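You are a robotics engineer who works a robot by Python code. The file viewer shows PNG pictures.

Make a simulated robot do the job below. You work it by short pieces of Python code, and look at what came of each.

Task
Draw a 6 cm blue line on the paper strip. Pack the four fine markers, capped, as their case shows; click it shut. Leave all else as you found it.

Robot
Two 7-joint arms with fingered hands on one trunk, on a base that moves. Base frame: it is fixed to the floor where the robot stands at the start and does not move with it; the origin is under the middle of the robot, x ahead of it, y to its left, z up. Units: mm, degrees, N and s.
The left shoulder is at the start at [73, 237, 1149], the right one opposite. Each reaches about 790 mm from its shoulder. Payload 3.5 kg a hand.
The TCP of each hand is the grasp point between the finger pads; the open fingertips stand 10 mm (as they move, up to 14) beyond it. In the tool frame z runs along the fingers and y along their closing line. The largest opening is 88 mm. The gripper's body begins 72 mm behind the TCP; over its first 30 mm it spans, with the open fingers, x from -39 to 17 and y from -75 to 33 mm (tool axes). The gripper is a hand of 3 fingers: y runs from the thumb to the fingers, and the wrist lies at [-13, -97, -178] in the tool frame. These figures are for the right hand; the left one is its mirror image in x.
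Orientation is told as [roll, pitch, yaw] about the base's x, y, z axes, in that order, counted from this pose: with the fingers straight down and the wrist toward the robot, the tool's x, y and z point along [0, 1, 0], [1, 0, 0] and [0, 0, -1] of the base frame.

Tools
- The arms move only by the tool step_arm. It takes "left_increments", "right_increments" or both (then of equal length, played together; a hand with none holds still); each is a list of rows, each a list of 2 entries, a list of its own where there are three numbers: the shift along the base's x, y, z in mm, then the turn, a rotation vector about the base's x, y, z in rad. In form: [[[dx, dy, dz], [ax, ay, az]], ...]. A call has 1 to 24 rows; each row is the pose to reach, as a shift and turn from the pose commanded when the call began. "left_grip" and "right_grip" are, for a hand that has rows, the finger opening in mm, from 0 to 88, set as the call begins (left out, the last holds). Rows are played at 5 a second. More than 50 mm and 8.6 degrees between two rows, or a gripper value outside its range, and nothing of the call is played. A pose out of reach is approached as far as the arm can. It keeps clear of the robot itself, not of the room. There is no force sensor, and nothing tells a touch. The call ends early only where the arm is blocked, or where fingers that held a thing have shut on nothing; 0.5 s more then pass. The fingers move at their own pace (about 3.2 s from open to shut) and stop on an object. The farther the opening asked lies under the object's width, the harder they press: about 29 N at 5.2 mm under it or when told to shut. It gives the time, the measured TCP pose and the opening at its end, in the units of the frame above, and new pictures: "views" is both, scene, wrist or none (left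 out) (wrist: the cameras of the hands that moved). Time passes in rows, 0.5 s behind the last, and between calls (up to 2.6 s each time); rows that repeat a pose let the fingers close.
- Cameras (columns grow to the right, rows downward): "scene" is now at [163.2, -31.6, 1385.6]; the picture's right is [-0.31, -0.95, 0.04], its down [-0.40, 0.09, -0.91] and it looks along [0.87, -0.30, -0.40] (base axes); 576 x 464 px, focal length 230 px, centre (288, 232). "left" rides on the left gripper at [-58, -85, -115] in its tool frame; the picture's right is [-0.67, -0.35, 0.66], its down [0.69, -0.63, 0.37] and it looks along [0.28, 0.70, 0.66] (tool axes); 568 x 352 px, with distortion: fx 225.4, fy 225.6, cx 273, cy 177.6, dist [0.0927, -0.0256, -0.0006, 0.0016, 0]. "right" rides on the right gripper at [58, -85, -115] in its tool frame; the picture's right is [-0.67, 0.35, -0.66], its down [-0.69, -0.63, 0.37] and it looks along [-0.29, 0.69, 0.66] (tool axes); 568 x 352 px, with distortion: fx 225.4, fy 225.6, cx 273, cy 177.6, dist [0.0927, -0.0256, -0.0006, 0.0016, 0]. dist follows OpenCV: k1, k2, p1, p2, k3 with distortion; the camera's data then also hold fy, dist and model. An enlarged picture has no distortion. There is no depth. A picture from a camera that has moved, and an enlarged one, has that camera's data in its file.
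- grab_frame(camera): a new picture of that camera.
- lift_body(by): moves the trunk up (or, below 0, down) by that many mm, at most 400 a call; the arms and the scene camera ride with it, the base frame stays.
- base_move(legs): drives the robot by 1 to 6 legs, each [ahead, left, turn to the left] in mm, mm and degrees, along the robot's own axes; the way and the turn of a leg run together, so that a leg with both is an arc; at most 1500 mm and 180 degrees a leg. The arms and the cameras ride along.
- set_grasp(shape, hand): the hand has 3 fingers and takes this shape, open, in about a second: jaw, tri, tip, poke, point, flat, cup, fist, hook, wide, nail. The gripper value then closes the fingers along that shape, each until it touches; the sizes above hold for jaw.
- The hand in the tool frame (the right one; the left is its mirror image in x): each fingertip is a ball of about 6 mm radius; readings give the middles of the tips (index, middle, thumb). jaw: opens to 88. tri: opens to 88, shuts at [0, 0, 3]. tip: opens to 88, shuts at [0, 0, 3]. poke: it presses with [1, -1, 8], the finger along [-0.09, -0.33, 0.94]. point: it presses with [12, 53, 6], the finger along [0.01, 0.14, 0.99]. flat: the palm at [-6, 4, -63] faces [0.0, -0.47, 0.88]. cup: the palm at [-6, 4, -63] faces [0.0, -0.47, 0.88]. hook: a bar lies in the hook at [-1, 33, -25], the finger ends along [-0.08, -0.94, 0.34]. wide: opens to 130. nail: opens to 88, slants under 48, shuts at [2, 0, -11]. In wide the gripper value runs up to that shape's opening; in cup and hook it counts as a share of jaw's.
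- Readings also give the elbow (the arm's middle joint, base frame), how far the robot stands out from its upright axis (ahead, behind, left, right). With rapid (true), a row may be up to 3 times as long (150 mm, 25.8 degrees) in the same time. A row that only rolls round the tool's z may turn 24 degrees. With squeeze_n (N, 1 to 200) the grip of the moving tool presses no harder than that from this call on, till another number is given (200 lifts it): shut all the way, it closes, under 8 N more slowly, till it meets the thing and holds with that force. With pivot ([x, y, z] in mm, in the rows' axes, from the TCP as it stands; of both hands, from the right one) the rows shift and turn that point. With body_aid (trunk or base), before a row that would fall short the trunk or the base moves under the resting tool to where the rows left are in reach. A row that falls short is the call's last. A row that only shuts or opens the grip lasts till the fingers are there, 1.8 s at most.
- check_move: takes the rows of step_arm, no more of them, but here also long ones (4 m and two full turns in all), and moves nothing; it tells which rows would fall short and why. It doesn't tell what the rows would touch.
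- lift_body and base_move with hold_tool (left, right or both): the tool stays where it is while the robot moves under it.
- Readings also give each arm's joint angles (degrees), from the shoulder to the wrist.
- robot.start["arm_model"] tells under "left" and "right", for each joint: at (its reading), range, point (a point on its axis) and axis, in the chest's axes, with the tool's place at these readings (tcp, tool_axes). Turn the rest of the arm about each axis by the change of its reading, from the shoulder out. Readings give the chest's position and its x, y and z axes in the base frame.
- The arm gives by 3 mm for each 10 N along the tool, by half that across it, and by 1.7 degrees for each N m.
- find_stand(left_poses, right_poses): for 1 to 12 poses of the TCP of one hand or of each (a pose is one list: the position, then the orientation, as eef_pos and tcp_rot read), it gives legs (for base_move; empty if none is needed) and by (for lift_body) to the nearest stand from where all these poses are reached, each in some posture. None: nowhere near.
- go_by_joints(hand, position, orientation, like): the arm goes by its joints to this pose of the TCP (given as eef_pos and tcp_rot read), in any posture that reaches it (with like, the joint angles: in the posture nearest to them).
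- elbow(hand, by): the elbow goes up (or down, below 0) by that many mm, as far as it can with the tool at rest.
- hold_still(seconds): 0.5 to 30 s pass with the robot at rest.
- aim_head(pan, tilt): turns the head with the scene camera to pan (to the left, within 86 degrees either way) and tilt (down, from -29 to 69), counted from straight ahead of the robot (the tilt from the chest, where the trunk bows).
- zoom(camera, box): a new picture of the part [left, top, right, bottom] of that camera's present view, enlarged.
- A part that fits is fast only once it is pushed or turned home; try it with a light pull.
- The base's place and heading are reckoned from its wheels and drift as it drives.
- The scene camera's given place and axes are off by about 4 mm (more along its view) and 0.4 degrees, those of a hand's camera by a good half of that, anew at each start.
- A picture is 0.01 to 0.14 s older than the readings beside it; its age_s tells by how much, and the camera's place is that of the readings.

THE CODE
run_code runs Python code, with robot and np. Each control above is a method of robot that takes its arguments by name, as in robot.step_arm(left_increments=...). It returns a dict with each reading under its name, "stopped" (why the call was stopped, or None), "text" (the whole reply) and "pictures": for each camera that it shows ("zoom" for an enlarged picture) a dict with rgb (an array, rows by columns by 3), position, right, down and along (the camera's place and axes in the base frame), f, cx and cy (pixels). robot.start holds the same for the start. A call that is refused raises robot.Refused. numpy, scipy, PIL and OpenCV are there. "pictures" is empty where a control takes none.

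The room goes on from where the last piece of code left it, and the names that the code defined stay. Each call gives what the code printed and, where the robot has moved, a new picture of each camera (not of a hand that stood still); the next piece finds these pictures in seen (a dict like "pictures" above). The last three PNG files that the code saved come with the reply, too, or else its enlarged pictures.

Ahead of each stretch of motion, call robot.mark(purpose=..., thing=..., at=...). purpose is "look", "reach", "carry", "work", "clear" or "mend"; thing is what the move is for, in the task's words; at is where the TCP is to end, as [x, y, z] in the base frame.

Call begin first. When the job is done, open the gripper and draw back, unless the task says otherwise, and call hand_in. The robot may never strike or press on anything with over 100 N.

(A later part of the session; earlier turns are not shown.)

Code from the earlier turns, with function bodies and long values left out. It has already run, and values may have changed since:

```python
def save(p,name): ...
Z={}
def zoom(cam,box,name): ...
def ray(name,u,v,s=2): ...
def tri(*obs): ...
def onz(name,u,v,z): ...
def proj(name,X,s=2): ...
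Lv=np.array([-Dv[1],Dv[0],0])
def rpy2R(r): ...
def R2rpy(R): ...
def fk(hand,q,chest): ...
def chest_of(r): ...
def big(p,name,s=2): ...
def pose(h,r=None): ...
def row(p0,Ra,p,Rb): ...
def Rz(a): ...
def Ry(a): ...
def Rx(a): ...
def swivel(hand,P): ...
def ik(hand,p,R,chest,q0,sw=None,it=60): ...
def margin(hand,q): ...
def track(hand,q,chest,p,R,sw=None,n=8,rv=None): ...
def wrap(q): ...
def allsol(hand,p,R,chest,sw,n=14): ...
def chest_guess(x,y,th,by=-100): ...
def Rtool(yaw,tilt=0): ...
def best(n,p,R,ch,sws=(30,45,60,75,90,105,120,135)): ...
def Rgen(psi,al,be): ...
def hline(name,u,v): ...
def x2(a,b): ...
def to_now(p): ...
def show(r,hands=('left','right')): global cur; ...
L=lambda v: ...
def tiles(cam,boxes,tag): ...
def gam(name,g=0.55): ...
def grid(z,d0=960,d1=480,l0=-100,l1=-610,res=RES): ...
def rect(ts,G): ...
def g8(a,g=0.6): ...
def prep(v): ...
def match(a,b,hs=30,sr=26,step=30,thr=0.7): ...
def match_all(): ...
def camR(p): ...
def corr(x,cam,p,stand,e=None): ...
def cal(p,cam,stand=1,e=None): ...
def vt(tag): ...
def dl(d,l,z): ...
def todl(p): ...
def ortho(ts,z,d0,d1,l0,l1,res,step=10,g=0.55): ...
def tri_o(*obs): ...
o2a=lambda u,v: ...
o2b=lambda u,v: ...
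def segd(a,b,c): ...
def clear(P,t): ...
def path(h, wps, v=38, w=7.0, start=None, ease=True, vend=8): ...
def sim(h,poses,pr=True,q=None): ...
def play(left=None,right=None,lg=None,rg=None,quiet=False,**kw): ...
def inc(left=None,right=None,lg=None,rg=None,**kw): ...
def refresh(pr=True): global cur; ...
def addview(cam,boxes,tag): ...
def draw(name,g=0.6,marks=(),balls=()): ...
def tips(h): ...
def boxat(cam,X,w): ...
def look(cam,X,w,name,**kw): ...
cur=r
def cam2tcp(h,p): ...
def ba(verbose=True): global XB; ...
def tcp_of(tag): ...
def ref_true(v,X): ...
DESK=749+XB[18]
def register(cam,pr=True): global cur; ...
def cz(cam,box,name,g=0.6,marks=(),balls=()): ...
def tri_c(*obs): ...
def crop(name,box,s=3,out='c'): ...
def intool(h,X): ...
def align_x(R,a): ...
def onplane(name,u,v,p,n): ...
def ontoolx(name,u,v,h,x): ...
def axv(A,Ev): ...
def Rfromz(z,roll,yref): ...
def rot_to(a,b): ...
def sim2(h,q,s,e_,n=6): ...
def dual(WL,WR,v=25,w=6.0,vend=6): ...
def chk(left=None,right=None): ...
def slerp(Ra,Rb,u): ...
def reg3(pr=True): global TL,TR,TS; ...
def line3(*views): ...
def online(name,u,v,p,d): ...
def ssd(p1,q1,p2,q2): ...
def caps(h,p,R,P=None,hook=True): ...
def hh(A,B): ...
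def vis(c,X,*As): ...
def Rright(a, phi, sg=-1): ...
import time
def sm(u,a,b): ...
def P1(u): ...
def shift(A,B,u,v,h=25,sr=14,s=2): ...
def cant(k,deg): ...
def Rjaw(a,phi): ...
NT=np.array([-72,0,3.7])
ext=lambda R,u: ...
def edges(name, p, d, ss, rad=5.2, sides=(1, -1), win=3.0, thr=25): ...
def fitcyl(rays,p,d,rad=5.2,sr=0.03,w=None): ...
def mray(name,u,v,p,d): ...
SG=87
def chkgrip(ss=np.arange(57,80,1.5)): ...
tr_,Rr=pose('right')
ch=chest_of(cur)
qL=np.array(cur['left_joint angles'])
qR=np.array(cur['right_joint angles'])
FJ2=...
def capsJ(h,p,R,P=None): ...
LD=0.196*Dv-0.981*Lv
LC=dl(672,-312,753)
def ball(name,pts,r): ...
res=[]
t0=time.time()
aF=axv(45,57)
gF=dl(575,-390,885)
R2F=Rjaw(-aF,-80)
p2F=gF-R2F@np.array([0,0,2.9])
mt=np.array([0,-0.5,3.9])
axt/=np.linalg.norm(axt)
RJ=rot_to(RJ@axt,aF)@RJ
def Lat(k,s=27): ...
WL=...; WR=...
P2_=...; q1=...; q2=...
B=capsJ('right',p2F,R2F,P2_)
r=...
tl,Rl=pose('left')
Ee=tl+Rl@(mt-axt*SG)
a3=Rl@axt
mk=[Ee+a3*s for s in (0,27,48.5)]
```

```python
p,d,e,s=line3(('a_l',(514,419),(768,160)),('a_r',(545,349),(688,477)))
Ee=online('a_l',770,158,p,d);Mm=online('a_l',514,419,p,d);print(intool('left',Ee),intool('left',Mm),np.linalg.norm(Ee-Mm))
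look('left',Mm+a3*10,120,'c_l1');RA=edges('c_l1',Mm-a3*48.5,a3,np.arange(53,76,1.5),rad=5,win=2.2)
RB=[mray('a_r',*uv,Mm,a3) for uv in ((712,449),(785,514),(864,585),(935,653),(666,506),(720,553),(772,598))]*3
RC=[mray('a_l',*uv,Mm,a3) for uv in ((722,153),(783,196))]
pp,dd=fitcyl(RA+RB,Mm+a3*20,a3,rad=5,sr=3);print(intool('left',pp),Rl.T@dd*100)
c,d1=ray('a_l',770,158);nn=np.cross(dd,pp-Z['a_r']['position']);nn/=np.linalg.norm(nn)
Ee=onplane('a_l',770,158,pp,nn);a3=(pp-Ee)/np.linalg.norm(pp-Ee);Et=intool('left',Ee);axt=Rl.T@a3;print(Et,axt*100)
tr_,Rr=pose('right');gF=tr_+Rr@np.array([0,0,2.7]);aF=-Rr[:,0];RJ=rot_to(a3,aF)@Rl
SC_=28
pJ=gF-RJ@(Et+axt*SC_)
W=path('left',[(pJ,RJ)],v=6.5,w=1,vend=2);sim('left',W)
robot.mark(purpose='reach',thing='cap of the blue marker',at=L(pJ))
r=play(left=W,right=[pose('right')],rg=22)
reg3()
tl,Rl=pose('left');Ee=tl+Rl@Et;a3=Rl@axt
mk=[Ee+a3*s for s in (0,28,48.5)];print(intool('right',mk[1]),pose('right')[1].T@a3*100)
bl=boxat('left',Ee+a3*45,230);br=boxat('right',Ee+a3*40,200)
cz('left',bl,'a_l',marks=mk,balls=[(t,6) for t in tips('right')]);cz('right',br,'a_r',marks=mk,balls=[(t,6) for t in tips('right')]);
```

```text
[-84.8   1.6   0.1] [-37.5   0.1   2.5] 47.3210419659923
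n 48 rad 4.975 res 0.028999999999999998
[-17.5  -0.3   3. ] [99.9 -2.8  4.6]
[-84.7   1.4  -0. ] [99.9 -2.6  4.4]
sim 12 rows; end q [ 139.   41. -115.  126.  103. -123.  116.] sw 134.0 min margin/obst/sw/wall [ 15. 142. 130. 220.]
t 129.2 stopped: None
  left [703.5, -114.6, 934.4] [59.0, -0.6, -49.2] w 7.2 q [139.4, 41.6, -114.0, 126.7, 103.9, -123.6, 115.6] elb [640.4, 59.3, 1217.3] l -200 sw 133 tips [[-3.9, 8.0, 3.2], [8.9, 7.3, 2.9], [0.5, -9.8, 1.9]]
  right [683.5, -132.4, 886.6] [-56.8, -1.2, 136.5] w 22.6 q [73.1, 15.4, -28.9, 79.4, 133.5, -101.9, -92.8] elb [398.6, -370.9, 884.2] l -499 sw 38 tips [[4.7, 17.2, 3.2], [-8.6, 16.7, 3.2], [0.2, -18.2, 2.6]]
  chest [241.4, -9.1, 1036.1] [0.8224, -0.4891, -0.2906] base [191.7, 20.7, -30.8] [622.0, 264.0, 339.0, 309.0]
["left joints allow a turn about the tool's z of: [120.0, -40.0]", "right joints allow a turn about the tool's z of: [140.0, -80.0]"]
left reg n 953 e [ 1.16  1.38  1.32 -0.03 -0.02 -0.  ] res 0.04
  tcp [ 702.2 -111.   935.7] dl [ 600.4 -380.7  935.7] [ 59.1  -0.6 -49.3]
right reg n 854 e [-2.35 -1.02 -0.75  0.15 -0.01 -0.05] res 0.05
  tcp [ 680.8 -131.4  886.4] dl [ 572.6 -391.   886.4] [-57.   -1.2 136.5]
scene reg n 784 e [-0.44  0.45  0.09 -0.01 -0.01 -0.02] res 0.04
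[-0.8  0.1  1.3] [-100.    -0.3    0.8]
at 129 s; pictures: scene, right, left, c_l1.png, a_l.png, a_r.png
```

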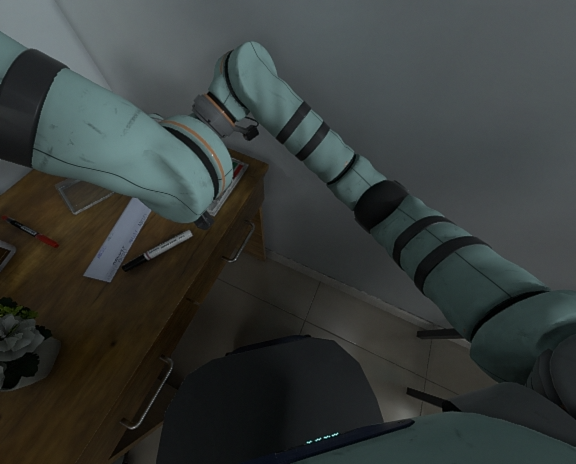

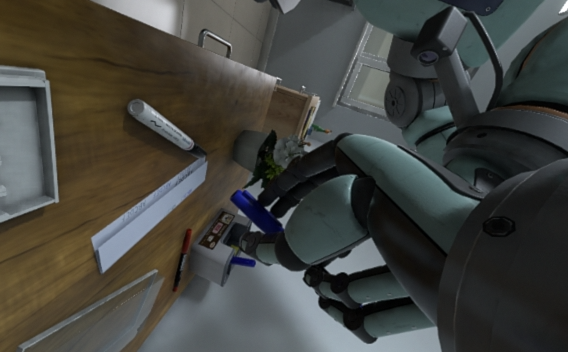

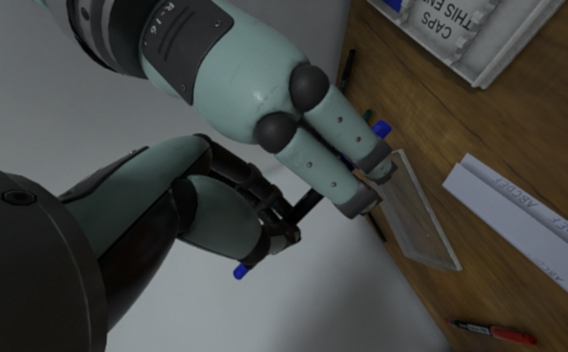

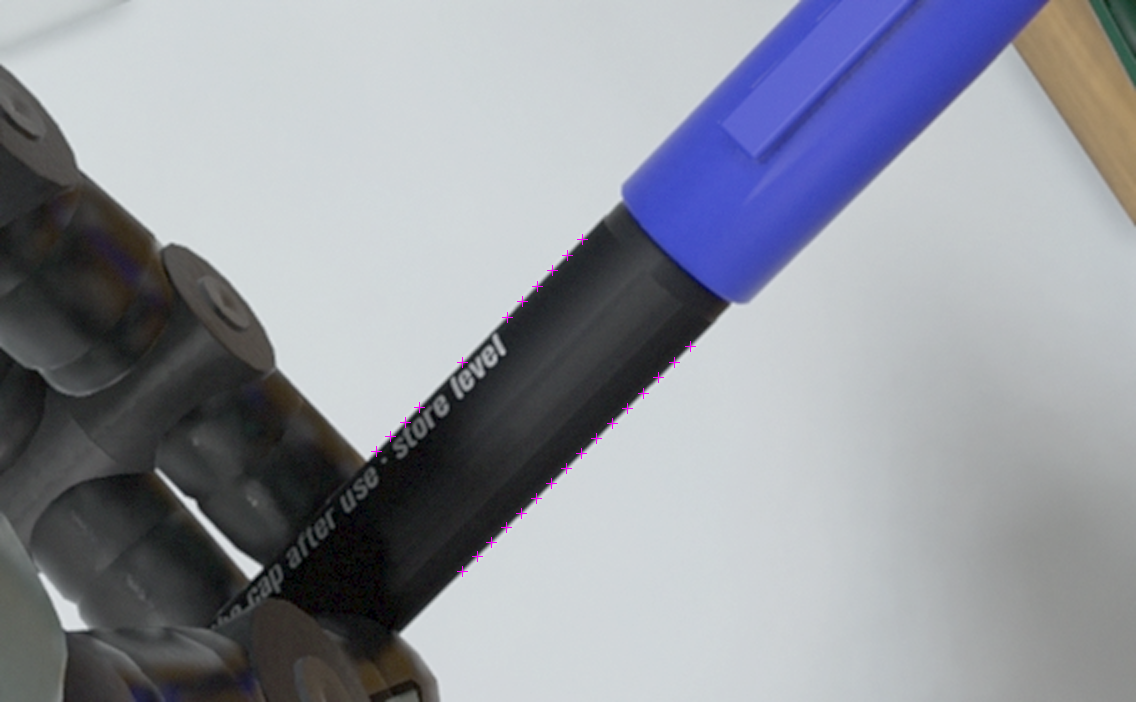

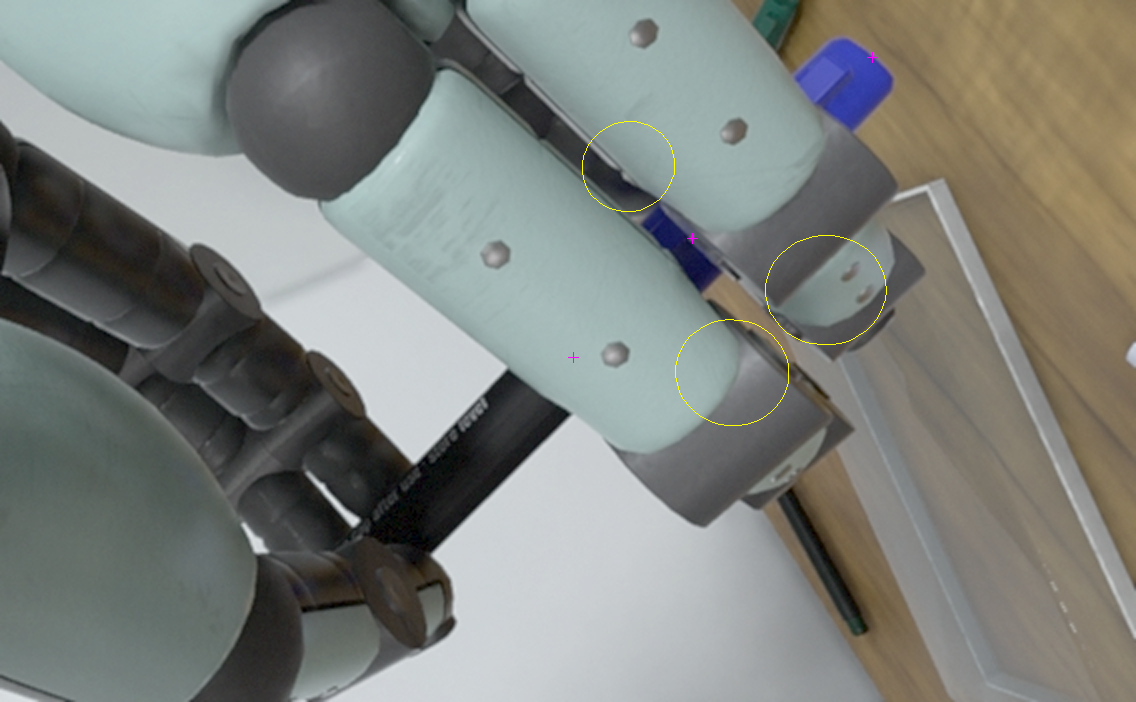

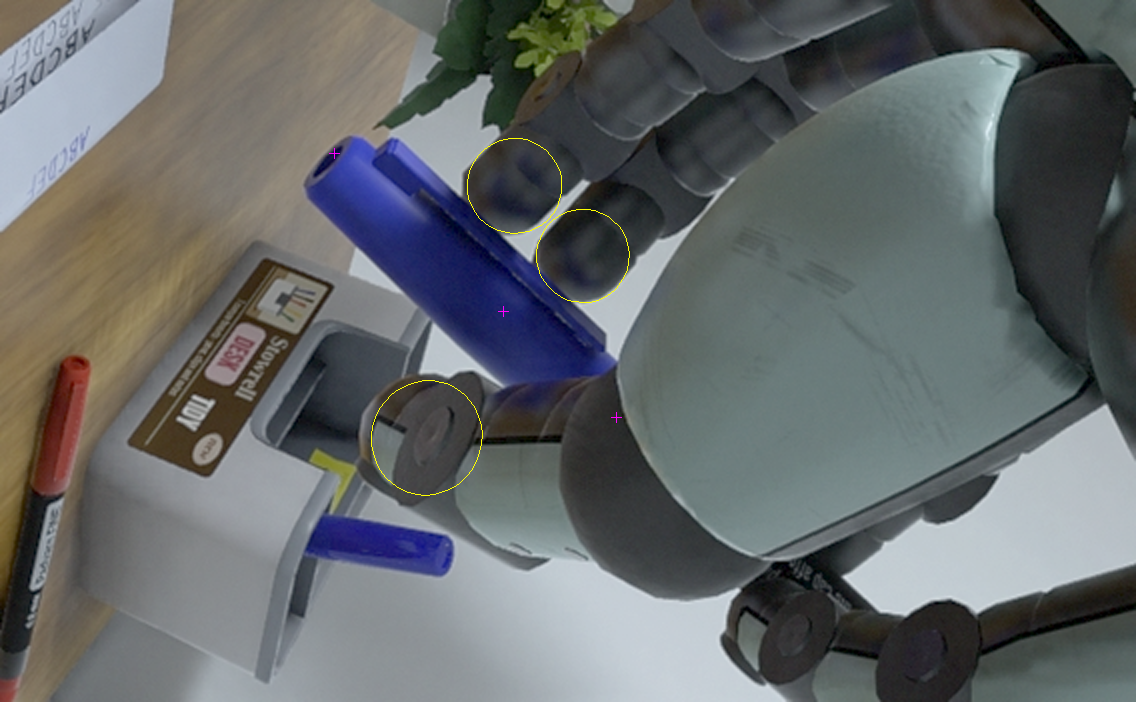

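```python
Ee,e=tri(('a_l',872,56),('a_r',332,163));print(intool('right',Ee),e,intool('left',Ee))
Pm=tl+Rl@(Et+axt*70);a3=(Pm-Ee)/np.linalg.norm(Pm-Ee)
for uv in ((306,193),(400,287),(500,383),(612,356),(828,569),(872,610)):
    c,d_=ray('a_r',*uv);n=np.cross(a3,d_);n/=np.linalg.norm(n);print(uv,round((c-Ee)@n,2),round((online('a_r',*uv,Ee,a3)-Ee)@a3,1))
print(intool('right',Ee+a3*28),pose('right')[1].T@a3*100)
print(ontoolx('a_r',513,187,'right',4.8),ontoolx('a_r',583,255,'right',-8.9),ontoolx('a_r',420,434,'right',0.2))
```

```text
[27.1 -0.6  1.5] [0.4 0.4] [-84.6   2.2   0.5]
(306, 193) -4.44 0.5
(400, 287) -5.29 16.1
(500, 383) -5.9 33.4
(612, 356) 5.39 42.3
(828, 569) 4.22 86.6
(872, 610) 4.2 96.3
[-0.9 -0.3  1.6] [-100.     0.8    0.1]
[ 4.8 16.9  3.2] [-8.9 17.3  3.8] [  0.2 -17.4   4.5]
at 129 s; pictures: none, as the robot has not moved
```

```python
tr_,Rr=pose('right');dv=Rr@np.array([0,0,-1.0])
r=inc(right=[dv]*5,rg=0,squeeze_n=13);show(r,['left'])
reg3(False)
cz('left',bl,'a_l',marks=[Ee]);cz('right',br,'a_r',marks=[Ee],balls=[(t,6) for t in tips('right')]);print(intool('right',Ee+a3*28))
```

```text
t 131.1 stopped: None
  right [683.1, -133.7, 886.7] [-56.8, -1.2, 136.5] w 6.2 q [73.1, 15.5, -28.8, 79.5, 133.6, -102.0, -92.8] elb [396.4, -374.9, 880.1] l -501 sw 38 tips [[6.5, 7.3, 3.5], [-10.1, 8.1, 3.0], [-0.1, -10.1, 2.0]]
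  chest [241.4, -9.1, 1036.1] [0.8224, -0.4891, -0.2905] base [191.7, 20.7, -30.8] [622.0, 264.0, 337.0, 309.0]
["right joints allow a turn about the tool's z of: [140.0, -80.0]"]
t 131.1 stopped: None
  left [703.2, -114.3, 934.2] [59.5, -0.5, -49.3] w 7.2 q [139.5, 41.2, -114.2, 126.7, 104.2, -123.8, 115.7] elb [638.8, 61.1, 1218.2] l -198 sw 134 tips [[-3.9, 8.0, 3.2], [10.3, 6.5, 1.8], [0.5, -9.8, 1.9]]
  chest [241.4, -9.1, 1036.1] [0.8224, -0.4891, -0.2905] base [191.7, 20.7, -30.8] [622.0, 264.0, 337.0, 309.0]
["right joints allow a turn about the tool's z of: [140.0, -80.0]"]
[-0.9 -0.2  2.2]
at 131 s; pictures: scene, right, a_l.png, a_r.png
```

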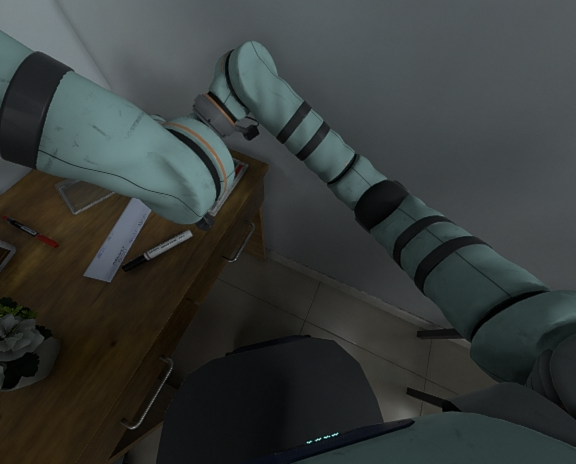

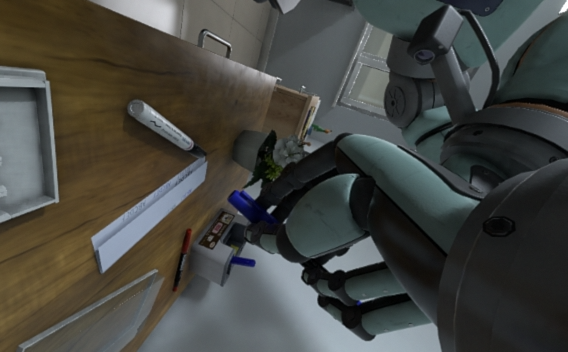

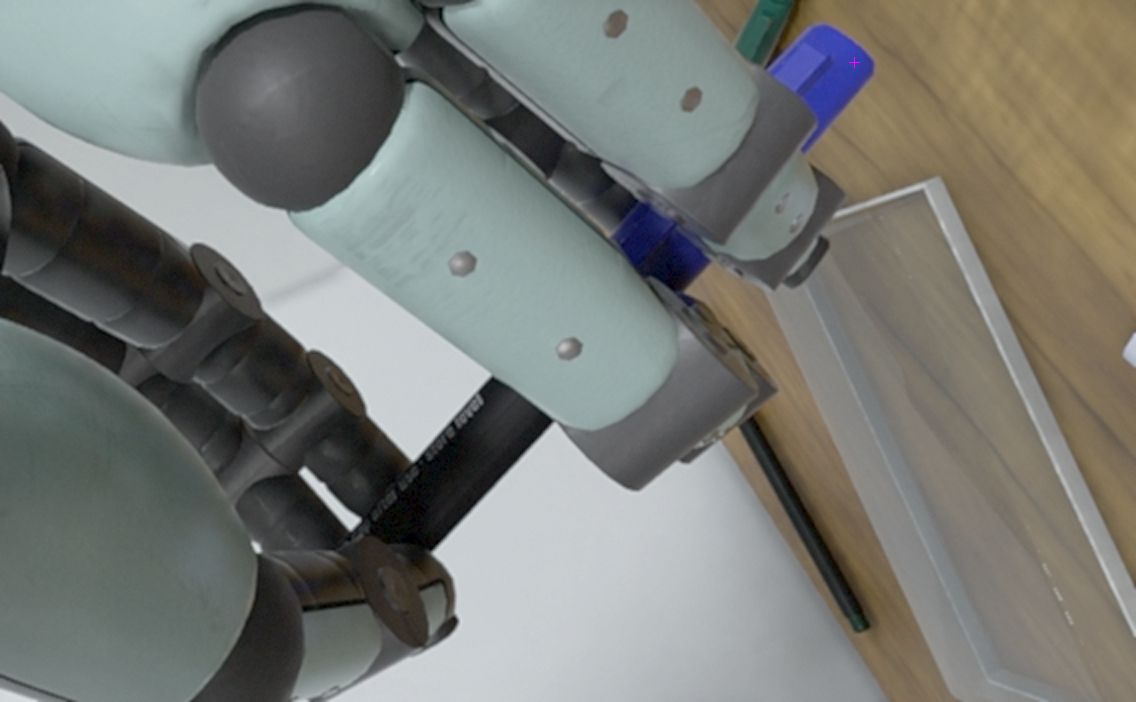

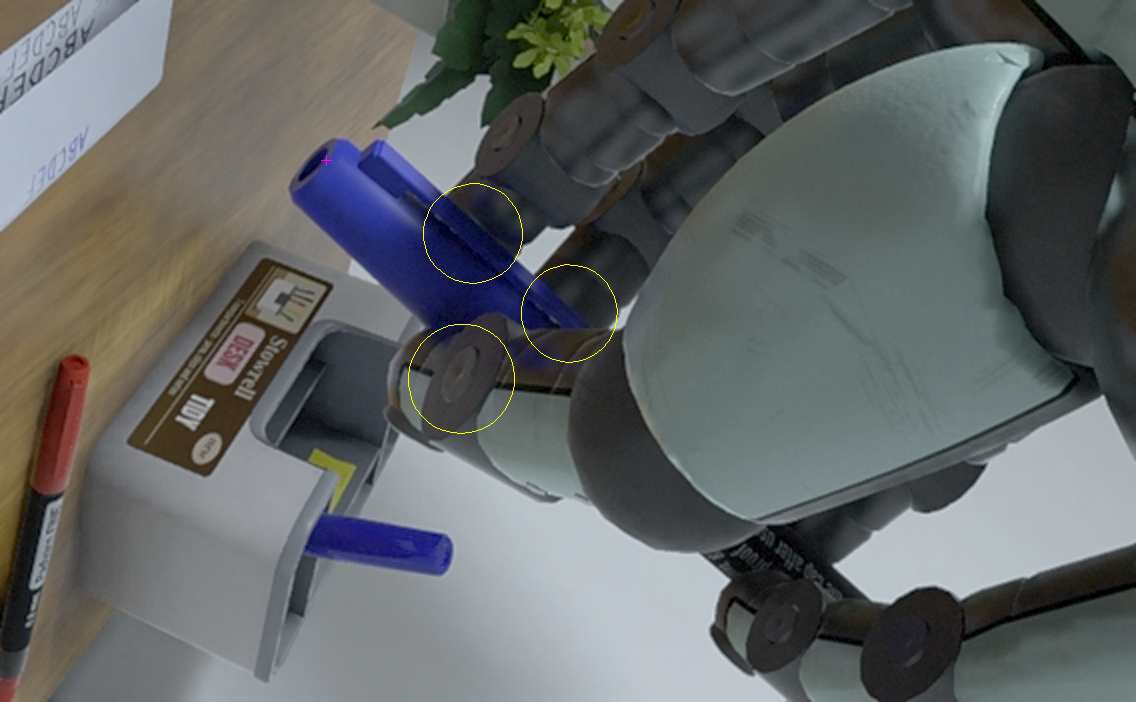

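```python
Ee,e=tri(('a_l',851,44),('a_r',315,166));tl,Rl=pose('left');Pm=tl+Rl@mt;a3=(Pm-Ee)/np.linalg.norm(Pm-Ee)
print(intool('right',Ee),e,intool('right',Ee+a3*28),pose('right')[1].T@a3*100,np.linalg.norm(Pm-Ee))
Z['p2_l']=Z['a_l'];Z['p2_r']=Z['a_r'];cl1=Z['a_l']['position'].copy();cr1=Z['a_r']['position'].copy()
PL0=pose('left');PR0=pose('right');ECAP=Ee.copy()
robot.mark(purpose='work',thing='cap of the blue marker',at=L(PL0[0]+a3*9))
r=inc(left=[a3*k for k in (4,9)]);show(r,['right'])
reg3(False)
cz('left',bl,'a_l',marks=[Ee]);cz('right',br,'a_r',marks=[Ee],balls=[(t,6) for t in tips('right')])
print((Z['a_l']['position']-cl1)@a3,(Z['a_r']['position']-cr1)@a3)
```

```text
[28.3 -2.4  1.7] [0.3 0.3] [ 0.3 -1.5  2. ] [-99.9   3.    1.1] 84.54112549714085
t 132.0 stopped: None
  left [706.3, -110.8, 942.0] [59.4, -0.4, -49.3] w 7.4 q [139.9, 42.9, -113.9, 127.1, 103.9, -123.5, 114.2] elb [640.8, 66.2, 1219.1] l -194 sw 133 tips [[-4.4, 7.1, 2.5], [9.8, 6.1, 1.9], [-3.1, -10.0, 2.1]]
  chest [241.4, -9.0, 1036.1] [0.8224, -0.4891, -0.2905] base [191.7, 20.7, -30.8] [622.0, 264.0, 345.0, 309.0]
["left joints allow a turn about the tool's z of: [120.0, -50.0]"]
t 132.0 stopped: None
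  right [682.7, -132.3, 888.1] [-57.0, -1.1, 136.6] w 6.1 q [73.3, 15.5, -28.8, 79.4, 133.7, -101.9, -92.7] elb [398.6, -371.0, 884.6] l -499 sw 38 tips [[5.8, 5.5, 2.7], [-10.1, 8.1, 3.0], [-0.8, -10.4, 1.5]]
  chest [241.4, -9.0, 1036.1] [0.8224, -0.4891, -0.2905] base [191.7, 20.7, -30.8] [622.0, 264.0, 345.0, 309.0]
["left joints allow a turn about the tool's z of: [120.0, -50.0]"]
7.7703165345279235 1.4190240200542619
at 132 s; pictures: scene, left, a_l.png, a_r.png
```

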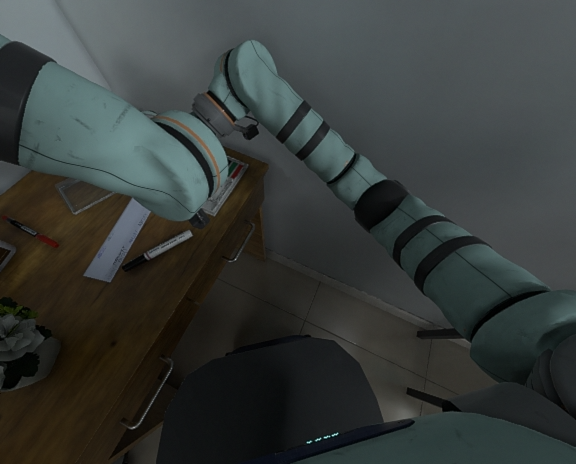

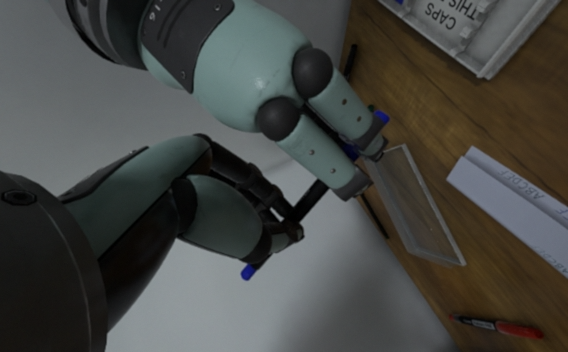

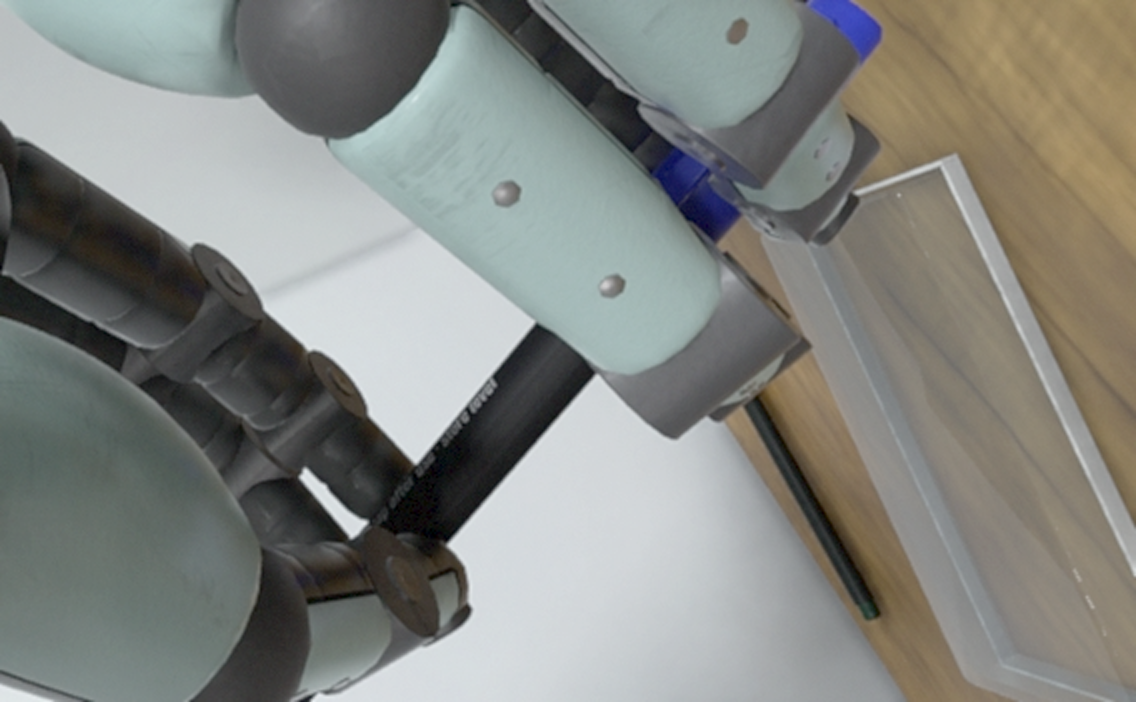

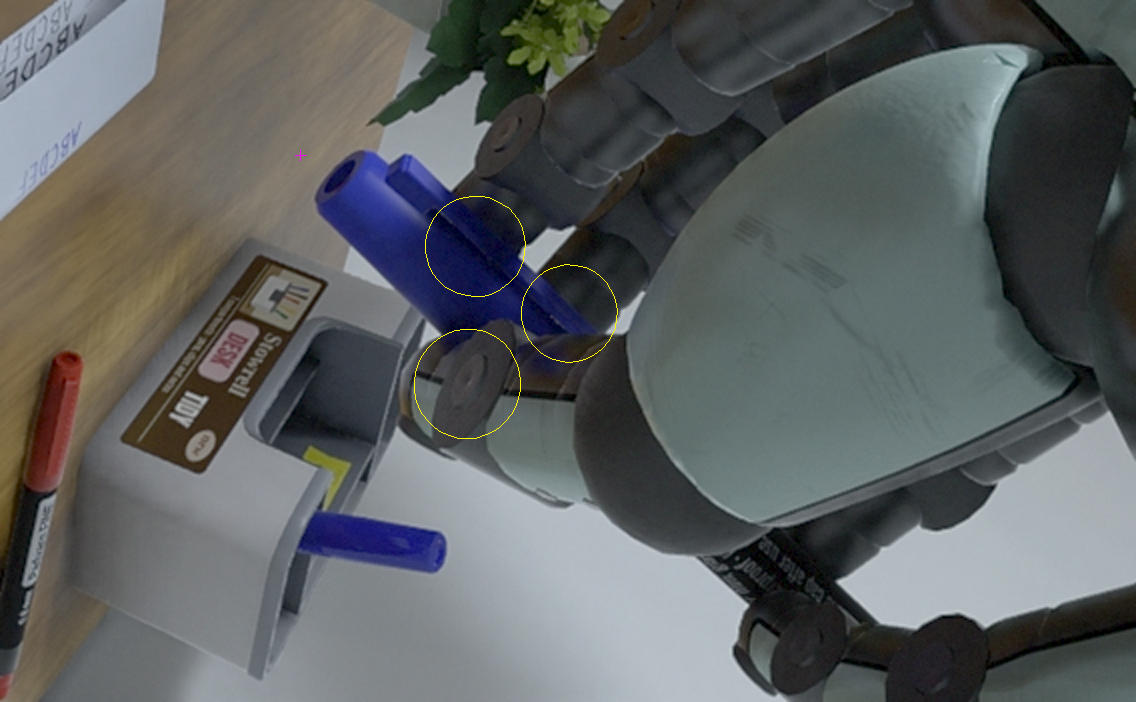

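```python
print('before',(online('p2_l',497,414,ECAP,a3)-ECAP)@a3)
tl,Rl=pose('left')
look('left',Ee+a3*30,200,'c_l1');look('right',Ee+a3*45,170,'c_r1')
p,d,e,s=line3(('a_l',(420,522),(565,346)),('a_r',(340,177),(790,585)))
E2=online('a_r',340,177,p,d);d=d*np.sign(d@a3);print('after',(online('a_l',511,397,E2,d)-E2)@d,intool('right',E2),intool('right',E2+d*25),intool('left',E2+d*87),Rl.T@d*100,pose('right')[1].T@d*100)
```

```text
before 60.56969650456884
after 60.716424205616164 [25.7 -3.2 -1. ] [ 0.8 -1.8  0.7] [-1.  -1.6  4.7] [99.1 -9.3 10.1] [-99.6   5.5   6.6]
at 132 s; pictures: c_l1.png, c_r1.png
```

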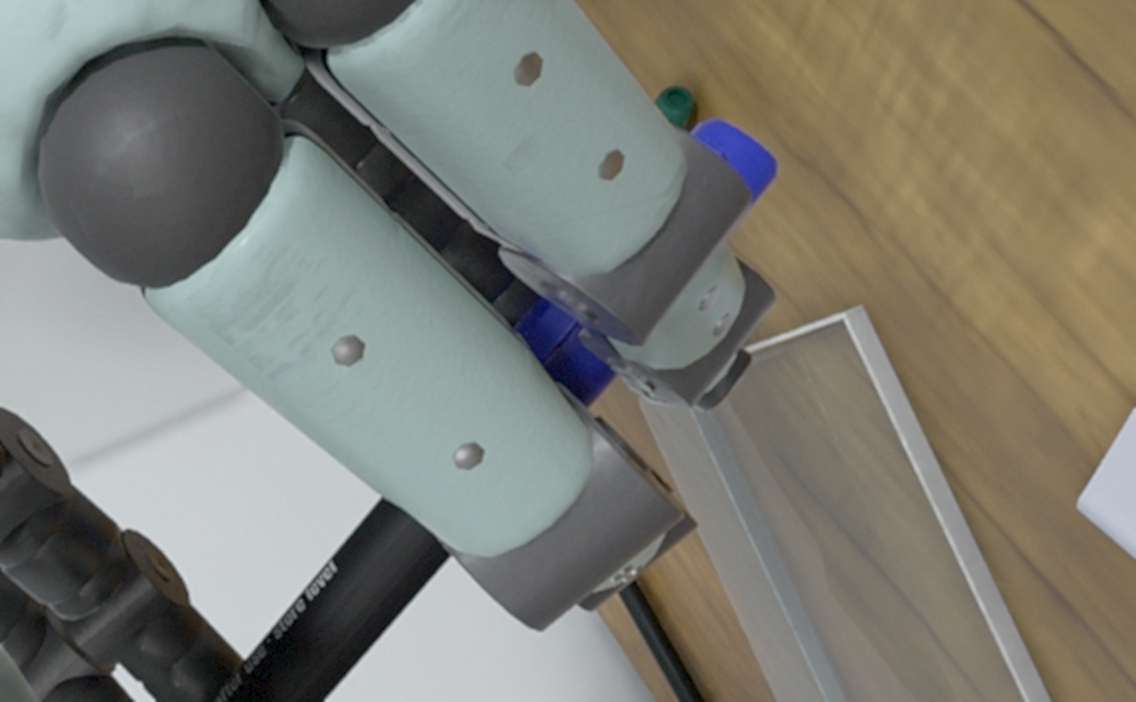

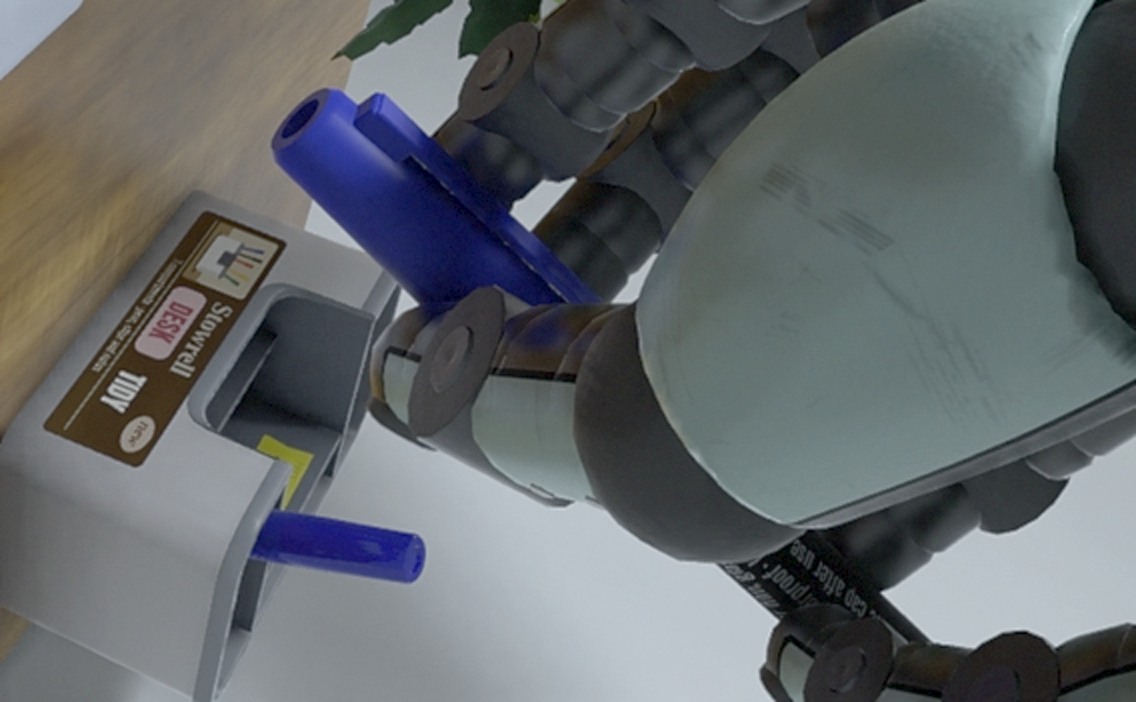

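```python
tl,Rl=pose('left');robot.mark(purpose='mend',thing='blue marker',at=L(tl))
dv=Rl@np.array([-2,-0.5,1.5])
r=inc(left=[dv*0,dv*0.5,dv],lg=17);show(r,['right'])
reg3(False)
def views(E_,a_):
    mk=[E_+a_*s for s in (0,26,87)]
    look('left',E_+a_*42,230,'a_l',marks=mk,balls=[(t,6) for t in tips('left')]);look('right',E_+a_*45,170,'a_r',marks=mk,balls=[(t,6) for t in tips('right')+tips('left')])
views(E2,d)
```

```text
t 133.1 stopped: stopped in row 2 (right hand): the held thing left the tool; the commanded pose is now the measured one
  left [706.7, -109.0, 942.2] [59.5, -0.6, -49.3] w 15.7 q [140.0, 43.0, -113.9, 127.1, 103.9, -123.6, 114.0] elb [640.6, 65.9, 1224.3] l -194 sw 133 tips [[-5.6, 13.9, 3.2], [9.9, 14.0, 3.1], [-0.5, -16.0, 3.1]]
  chest [241.4, -9.1, 1036.1] [0.8224, -0.4891, -0.2905] base [191.7, 20.7, -30.8] [622.0, 264.0, 345.0, 309.0]
["left joints allow a turn about the tool's z of: [120.0, -50.0]", 'stopped in row 2 (right hand): the held thing left the tool; the commanded pose is now the measured one']
t 133.1 stopped: stopped in row 2 (right hand): the held thing left the tool; the commanded pose is now the measured one
  right [681.6, -133.7, 886.5] [-56.8, -1.2, 136.5] w 0.1 q [73.1, 15.5, -28.8, 79.5, 133.6, -102.0, -92.8] elb [397.9, -374.3, 885.5] l -502 sw 38 tips [[5.2, 2.6, 4.2], [-8.6, 3.1, 2.6], [-0.6, -6.6, 1.3]]
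  chest [241.4, -9.1, 1036.1] [0.8224, -0.4891, -0.2905] base [191.7, 20.7, -30.8] [622.0, 264.0, 345.0, 309.0]
["left joints allow a turn about the tool's z of: [120.0, -50.0]", 'stopped in row 2 (right hand): the held thing left the tool; the commanded pose is now the measured one']
at 135 s; pictures: scene, right, left, a_l.png, a_r.png
```

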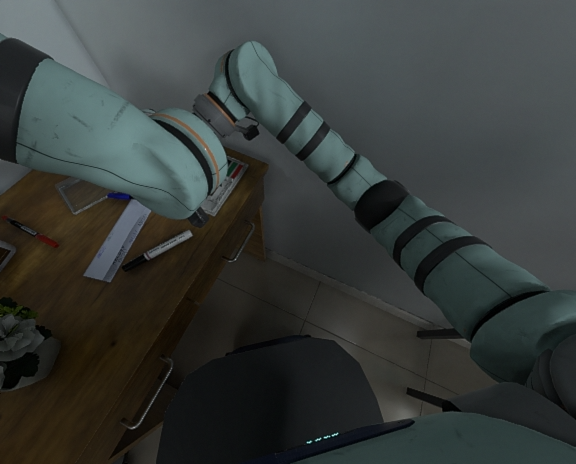

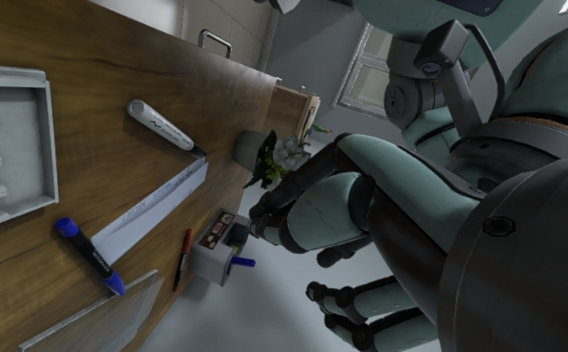

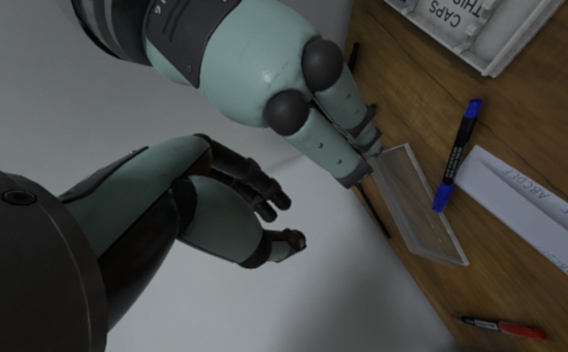

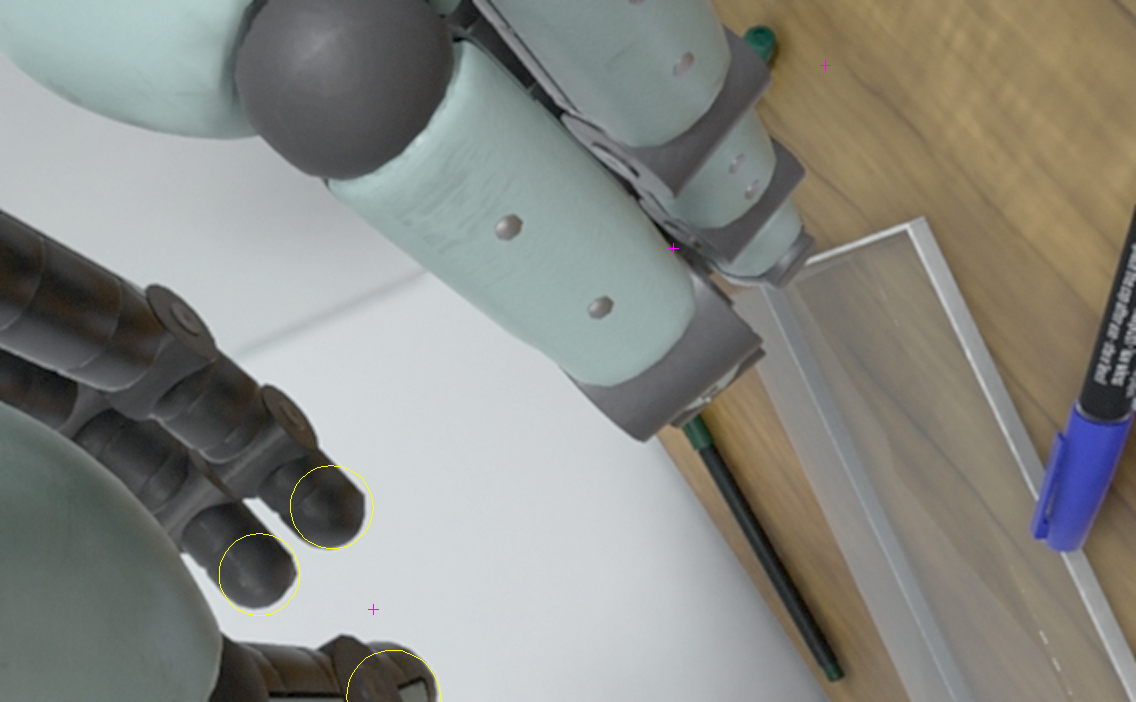

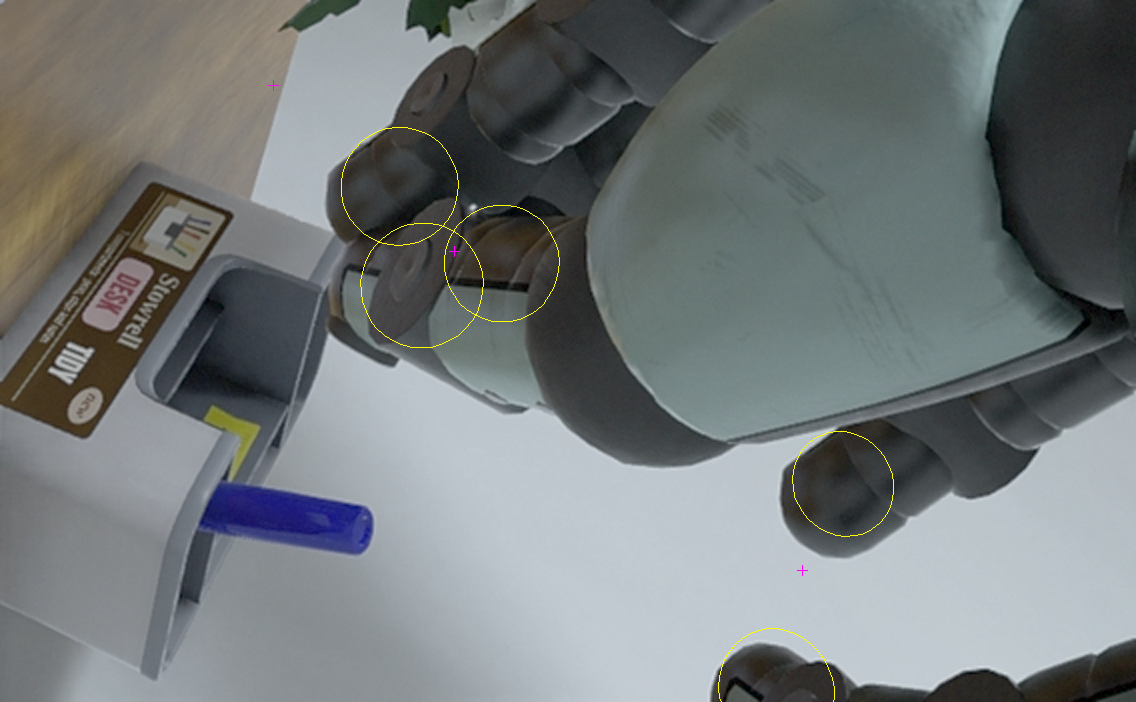

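```python
X=dl(720,-400,757)
look('left',X,230,'a_l');look('right',X,220,'a_r')
```

```text
at 135 s; pictures: a_l.png, a_r.png
```

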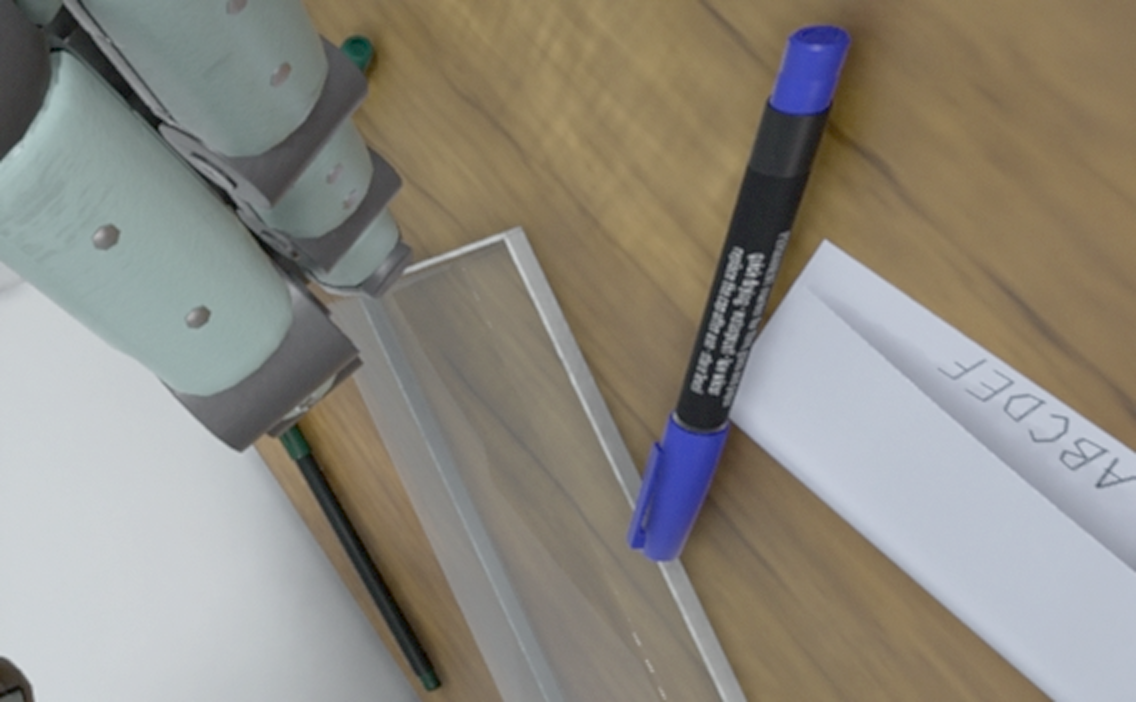

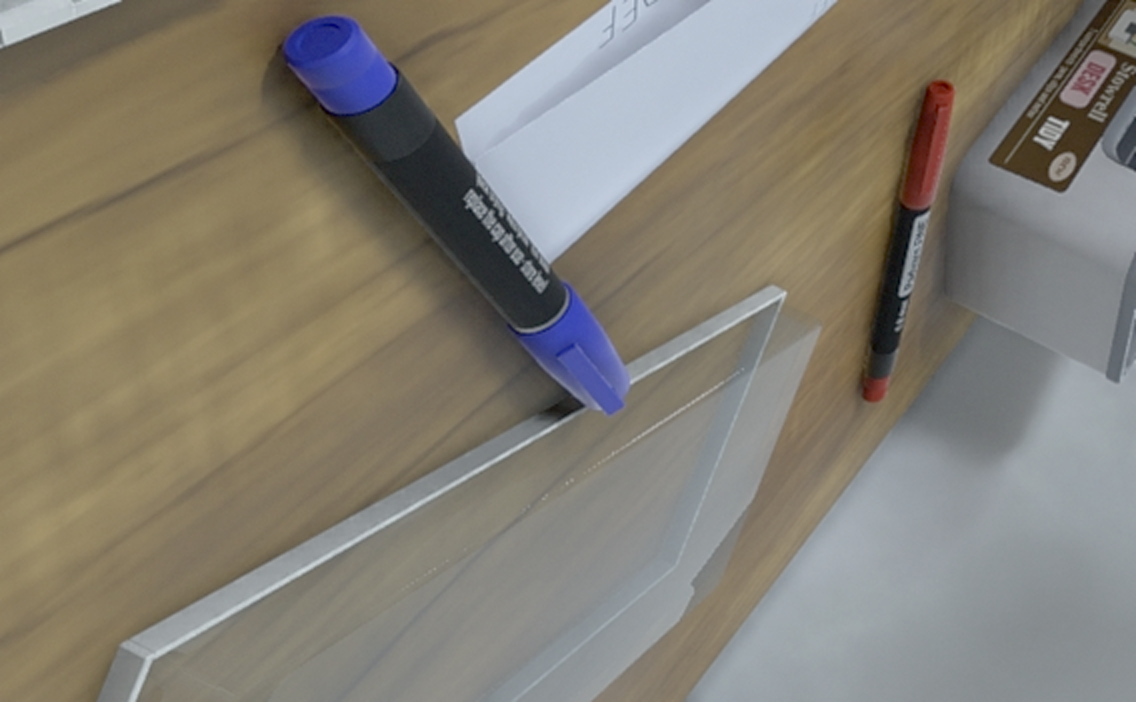

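```python
T,e=tri(('a_l',820,35),('a_r',320,40));print('tail',T,todl(T),e)
M,e=tri(('a_l',700,424),('a_r',540,308));print('rim',M,todl(M),e,np.linalg.norm(M-T))
Ee,e=tri(('a_l',660,553),('a_r',606,388));print('end',Ee,todl(Ee),e,np.linalg.norm(Ee-T))
print('lid corner',onz('a_l',523,228,DESK),onz('a_r',122,643,DESK),onz('a_r',771,286,DESK))
print('paper corner',todl(tri(('a_l',826,240),('a_r',456,121))[0]))
print(cur['clock'] if 'clock' in cur else None)
```

```text
tail [ 736.9 -130.5  752.6] [ 624.4 -412.4  752.6] [0.4 0.4]
rim [804.3 -59.  752.4] [ 714.7 -373.6  752.4] [0.1 0.1] 98.26662221921687
end [837.  -24.3 752.2] [ 758.5 -354.7  752.2] [0.2 0.2] 146.00186161701885
lid corner [ 833.9 -116.7  749.7] [ 835.5 -119.5  749.7] [837.1  41.7 749.7]
paper corner [ 659.7 -387.2  747.3]
133.1
at 135 s; pictures: none, as the robot has not moved
```

```python
reg3()
look('left',X,230,'a_l');look('right',X,220,'a_r');look('scene',dl(730,-370,755),96,'a_s')
T,e=tri(('a_l',820,35),('a_r',320,40));print('tail',T,todl(T),e)
M,e=tri(('a_l',700,424),('a_r',540,308));print('rim',M,todl(M),e,np.linalg.norm(M-T))
Ee,e=tri(('a_l',660,553),('a_r',606,388));print('end',Ee,todl(Ee),e,np.linalg.norm(Ee-T))
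print('lid corner',onz('a_l',523,228,DESK),onz('a_r',122,643,DESK),onz('a_r',771,286,DESK))
print('paper corner',todl(tri(('a_l',826,240),('a_r',456,121))[0]))
look('left',dl(700,-370,752),96,'b_l');look('right',dl(700,-370,752),96,'b_r');
```

```text
left reg n 893 e [ 0.46  0.74 -0.38 -0.04 -0.07 -0.19] res 0.04
  tcp [ 705.7 -107.7  942.1] dl [ 604.9 -379.1  942.1] [ 59.6  -0.5 -49.3]
right reg n 762 e [-1.49  0.65  0.71  0.11  0.02 -0.  ] res 0.05
  tcp [ 680.5 -131.9  886.8] dl [ 572.2 -391.3  886.8] [-57.   -1.2 136.6]
scene reg n 786 e [-0.52  0.44 -0.12 -0.01 -0.03 -0.02] res 0.04
tail [ 735.  -130.6  754.8] [ 622.7 -411.7  754.8] [0.1 0.1]
rim [801.4 -60.3 755. ] [ 711.6 -373.6  755. ] [0.1 0.1] 96.69481062582858
end [833.6 -26.3 755.1] [ 754.6 -355.1  755.1] [0.3 0.3] 143.51716954101911
lid corner [ 834.6 -117.   749.7] [ 835.2 -117.4  749.7] [837.2  45.6 749.7]
paper corner [ 657.4 -386.9  749.8]
at 135 s; pictures: a_s.png, b_l.png, b_r.png
```

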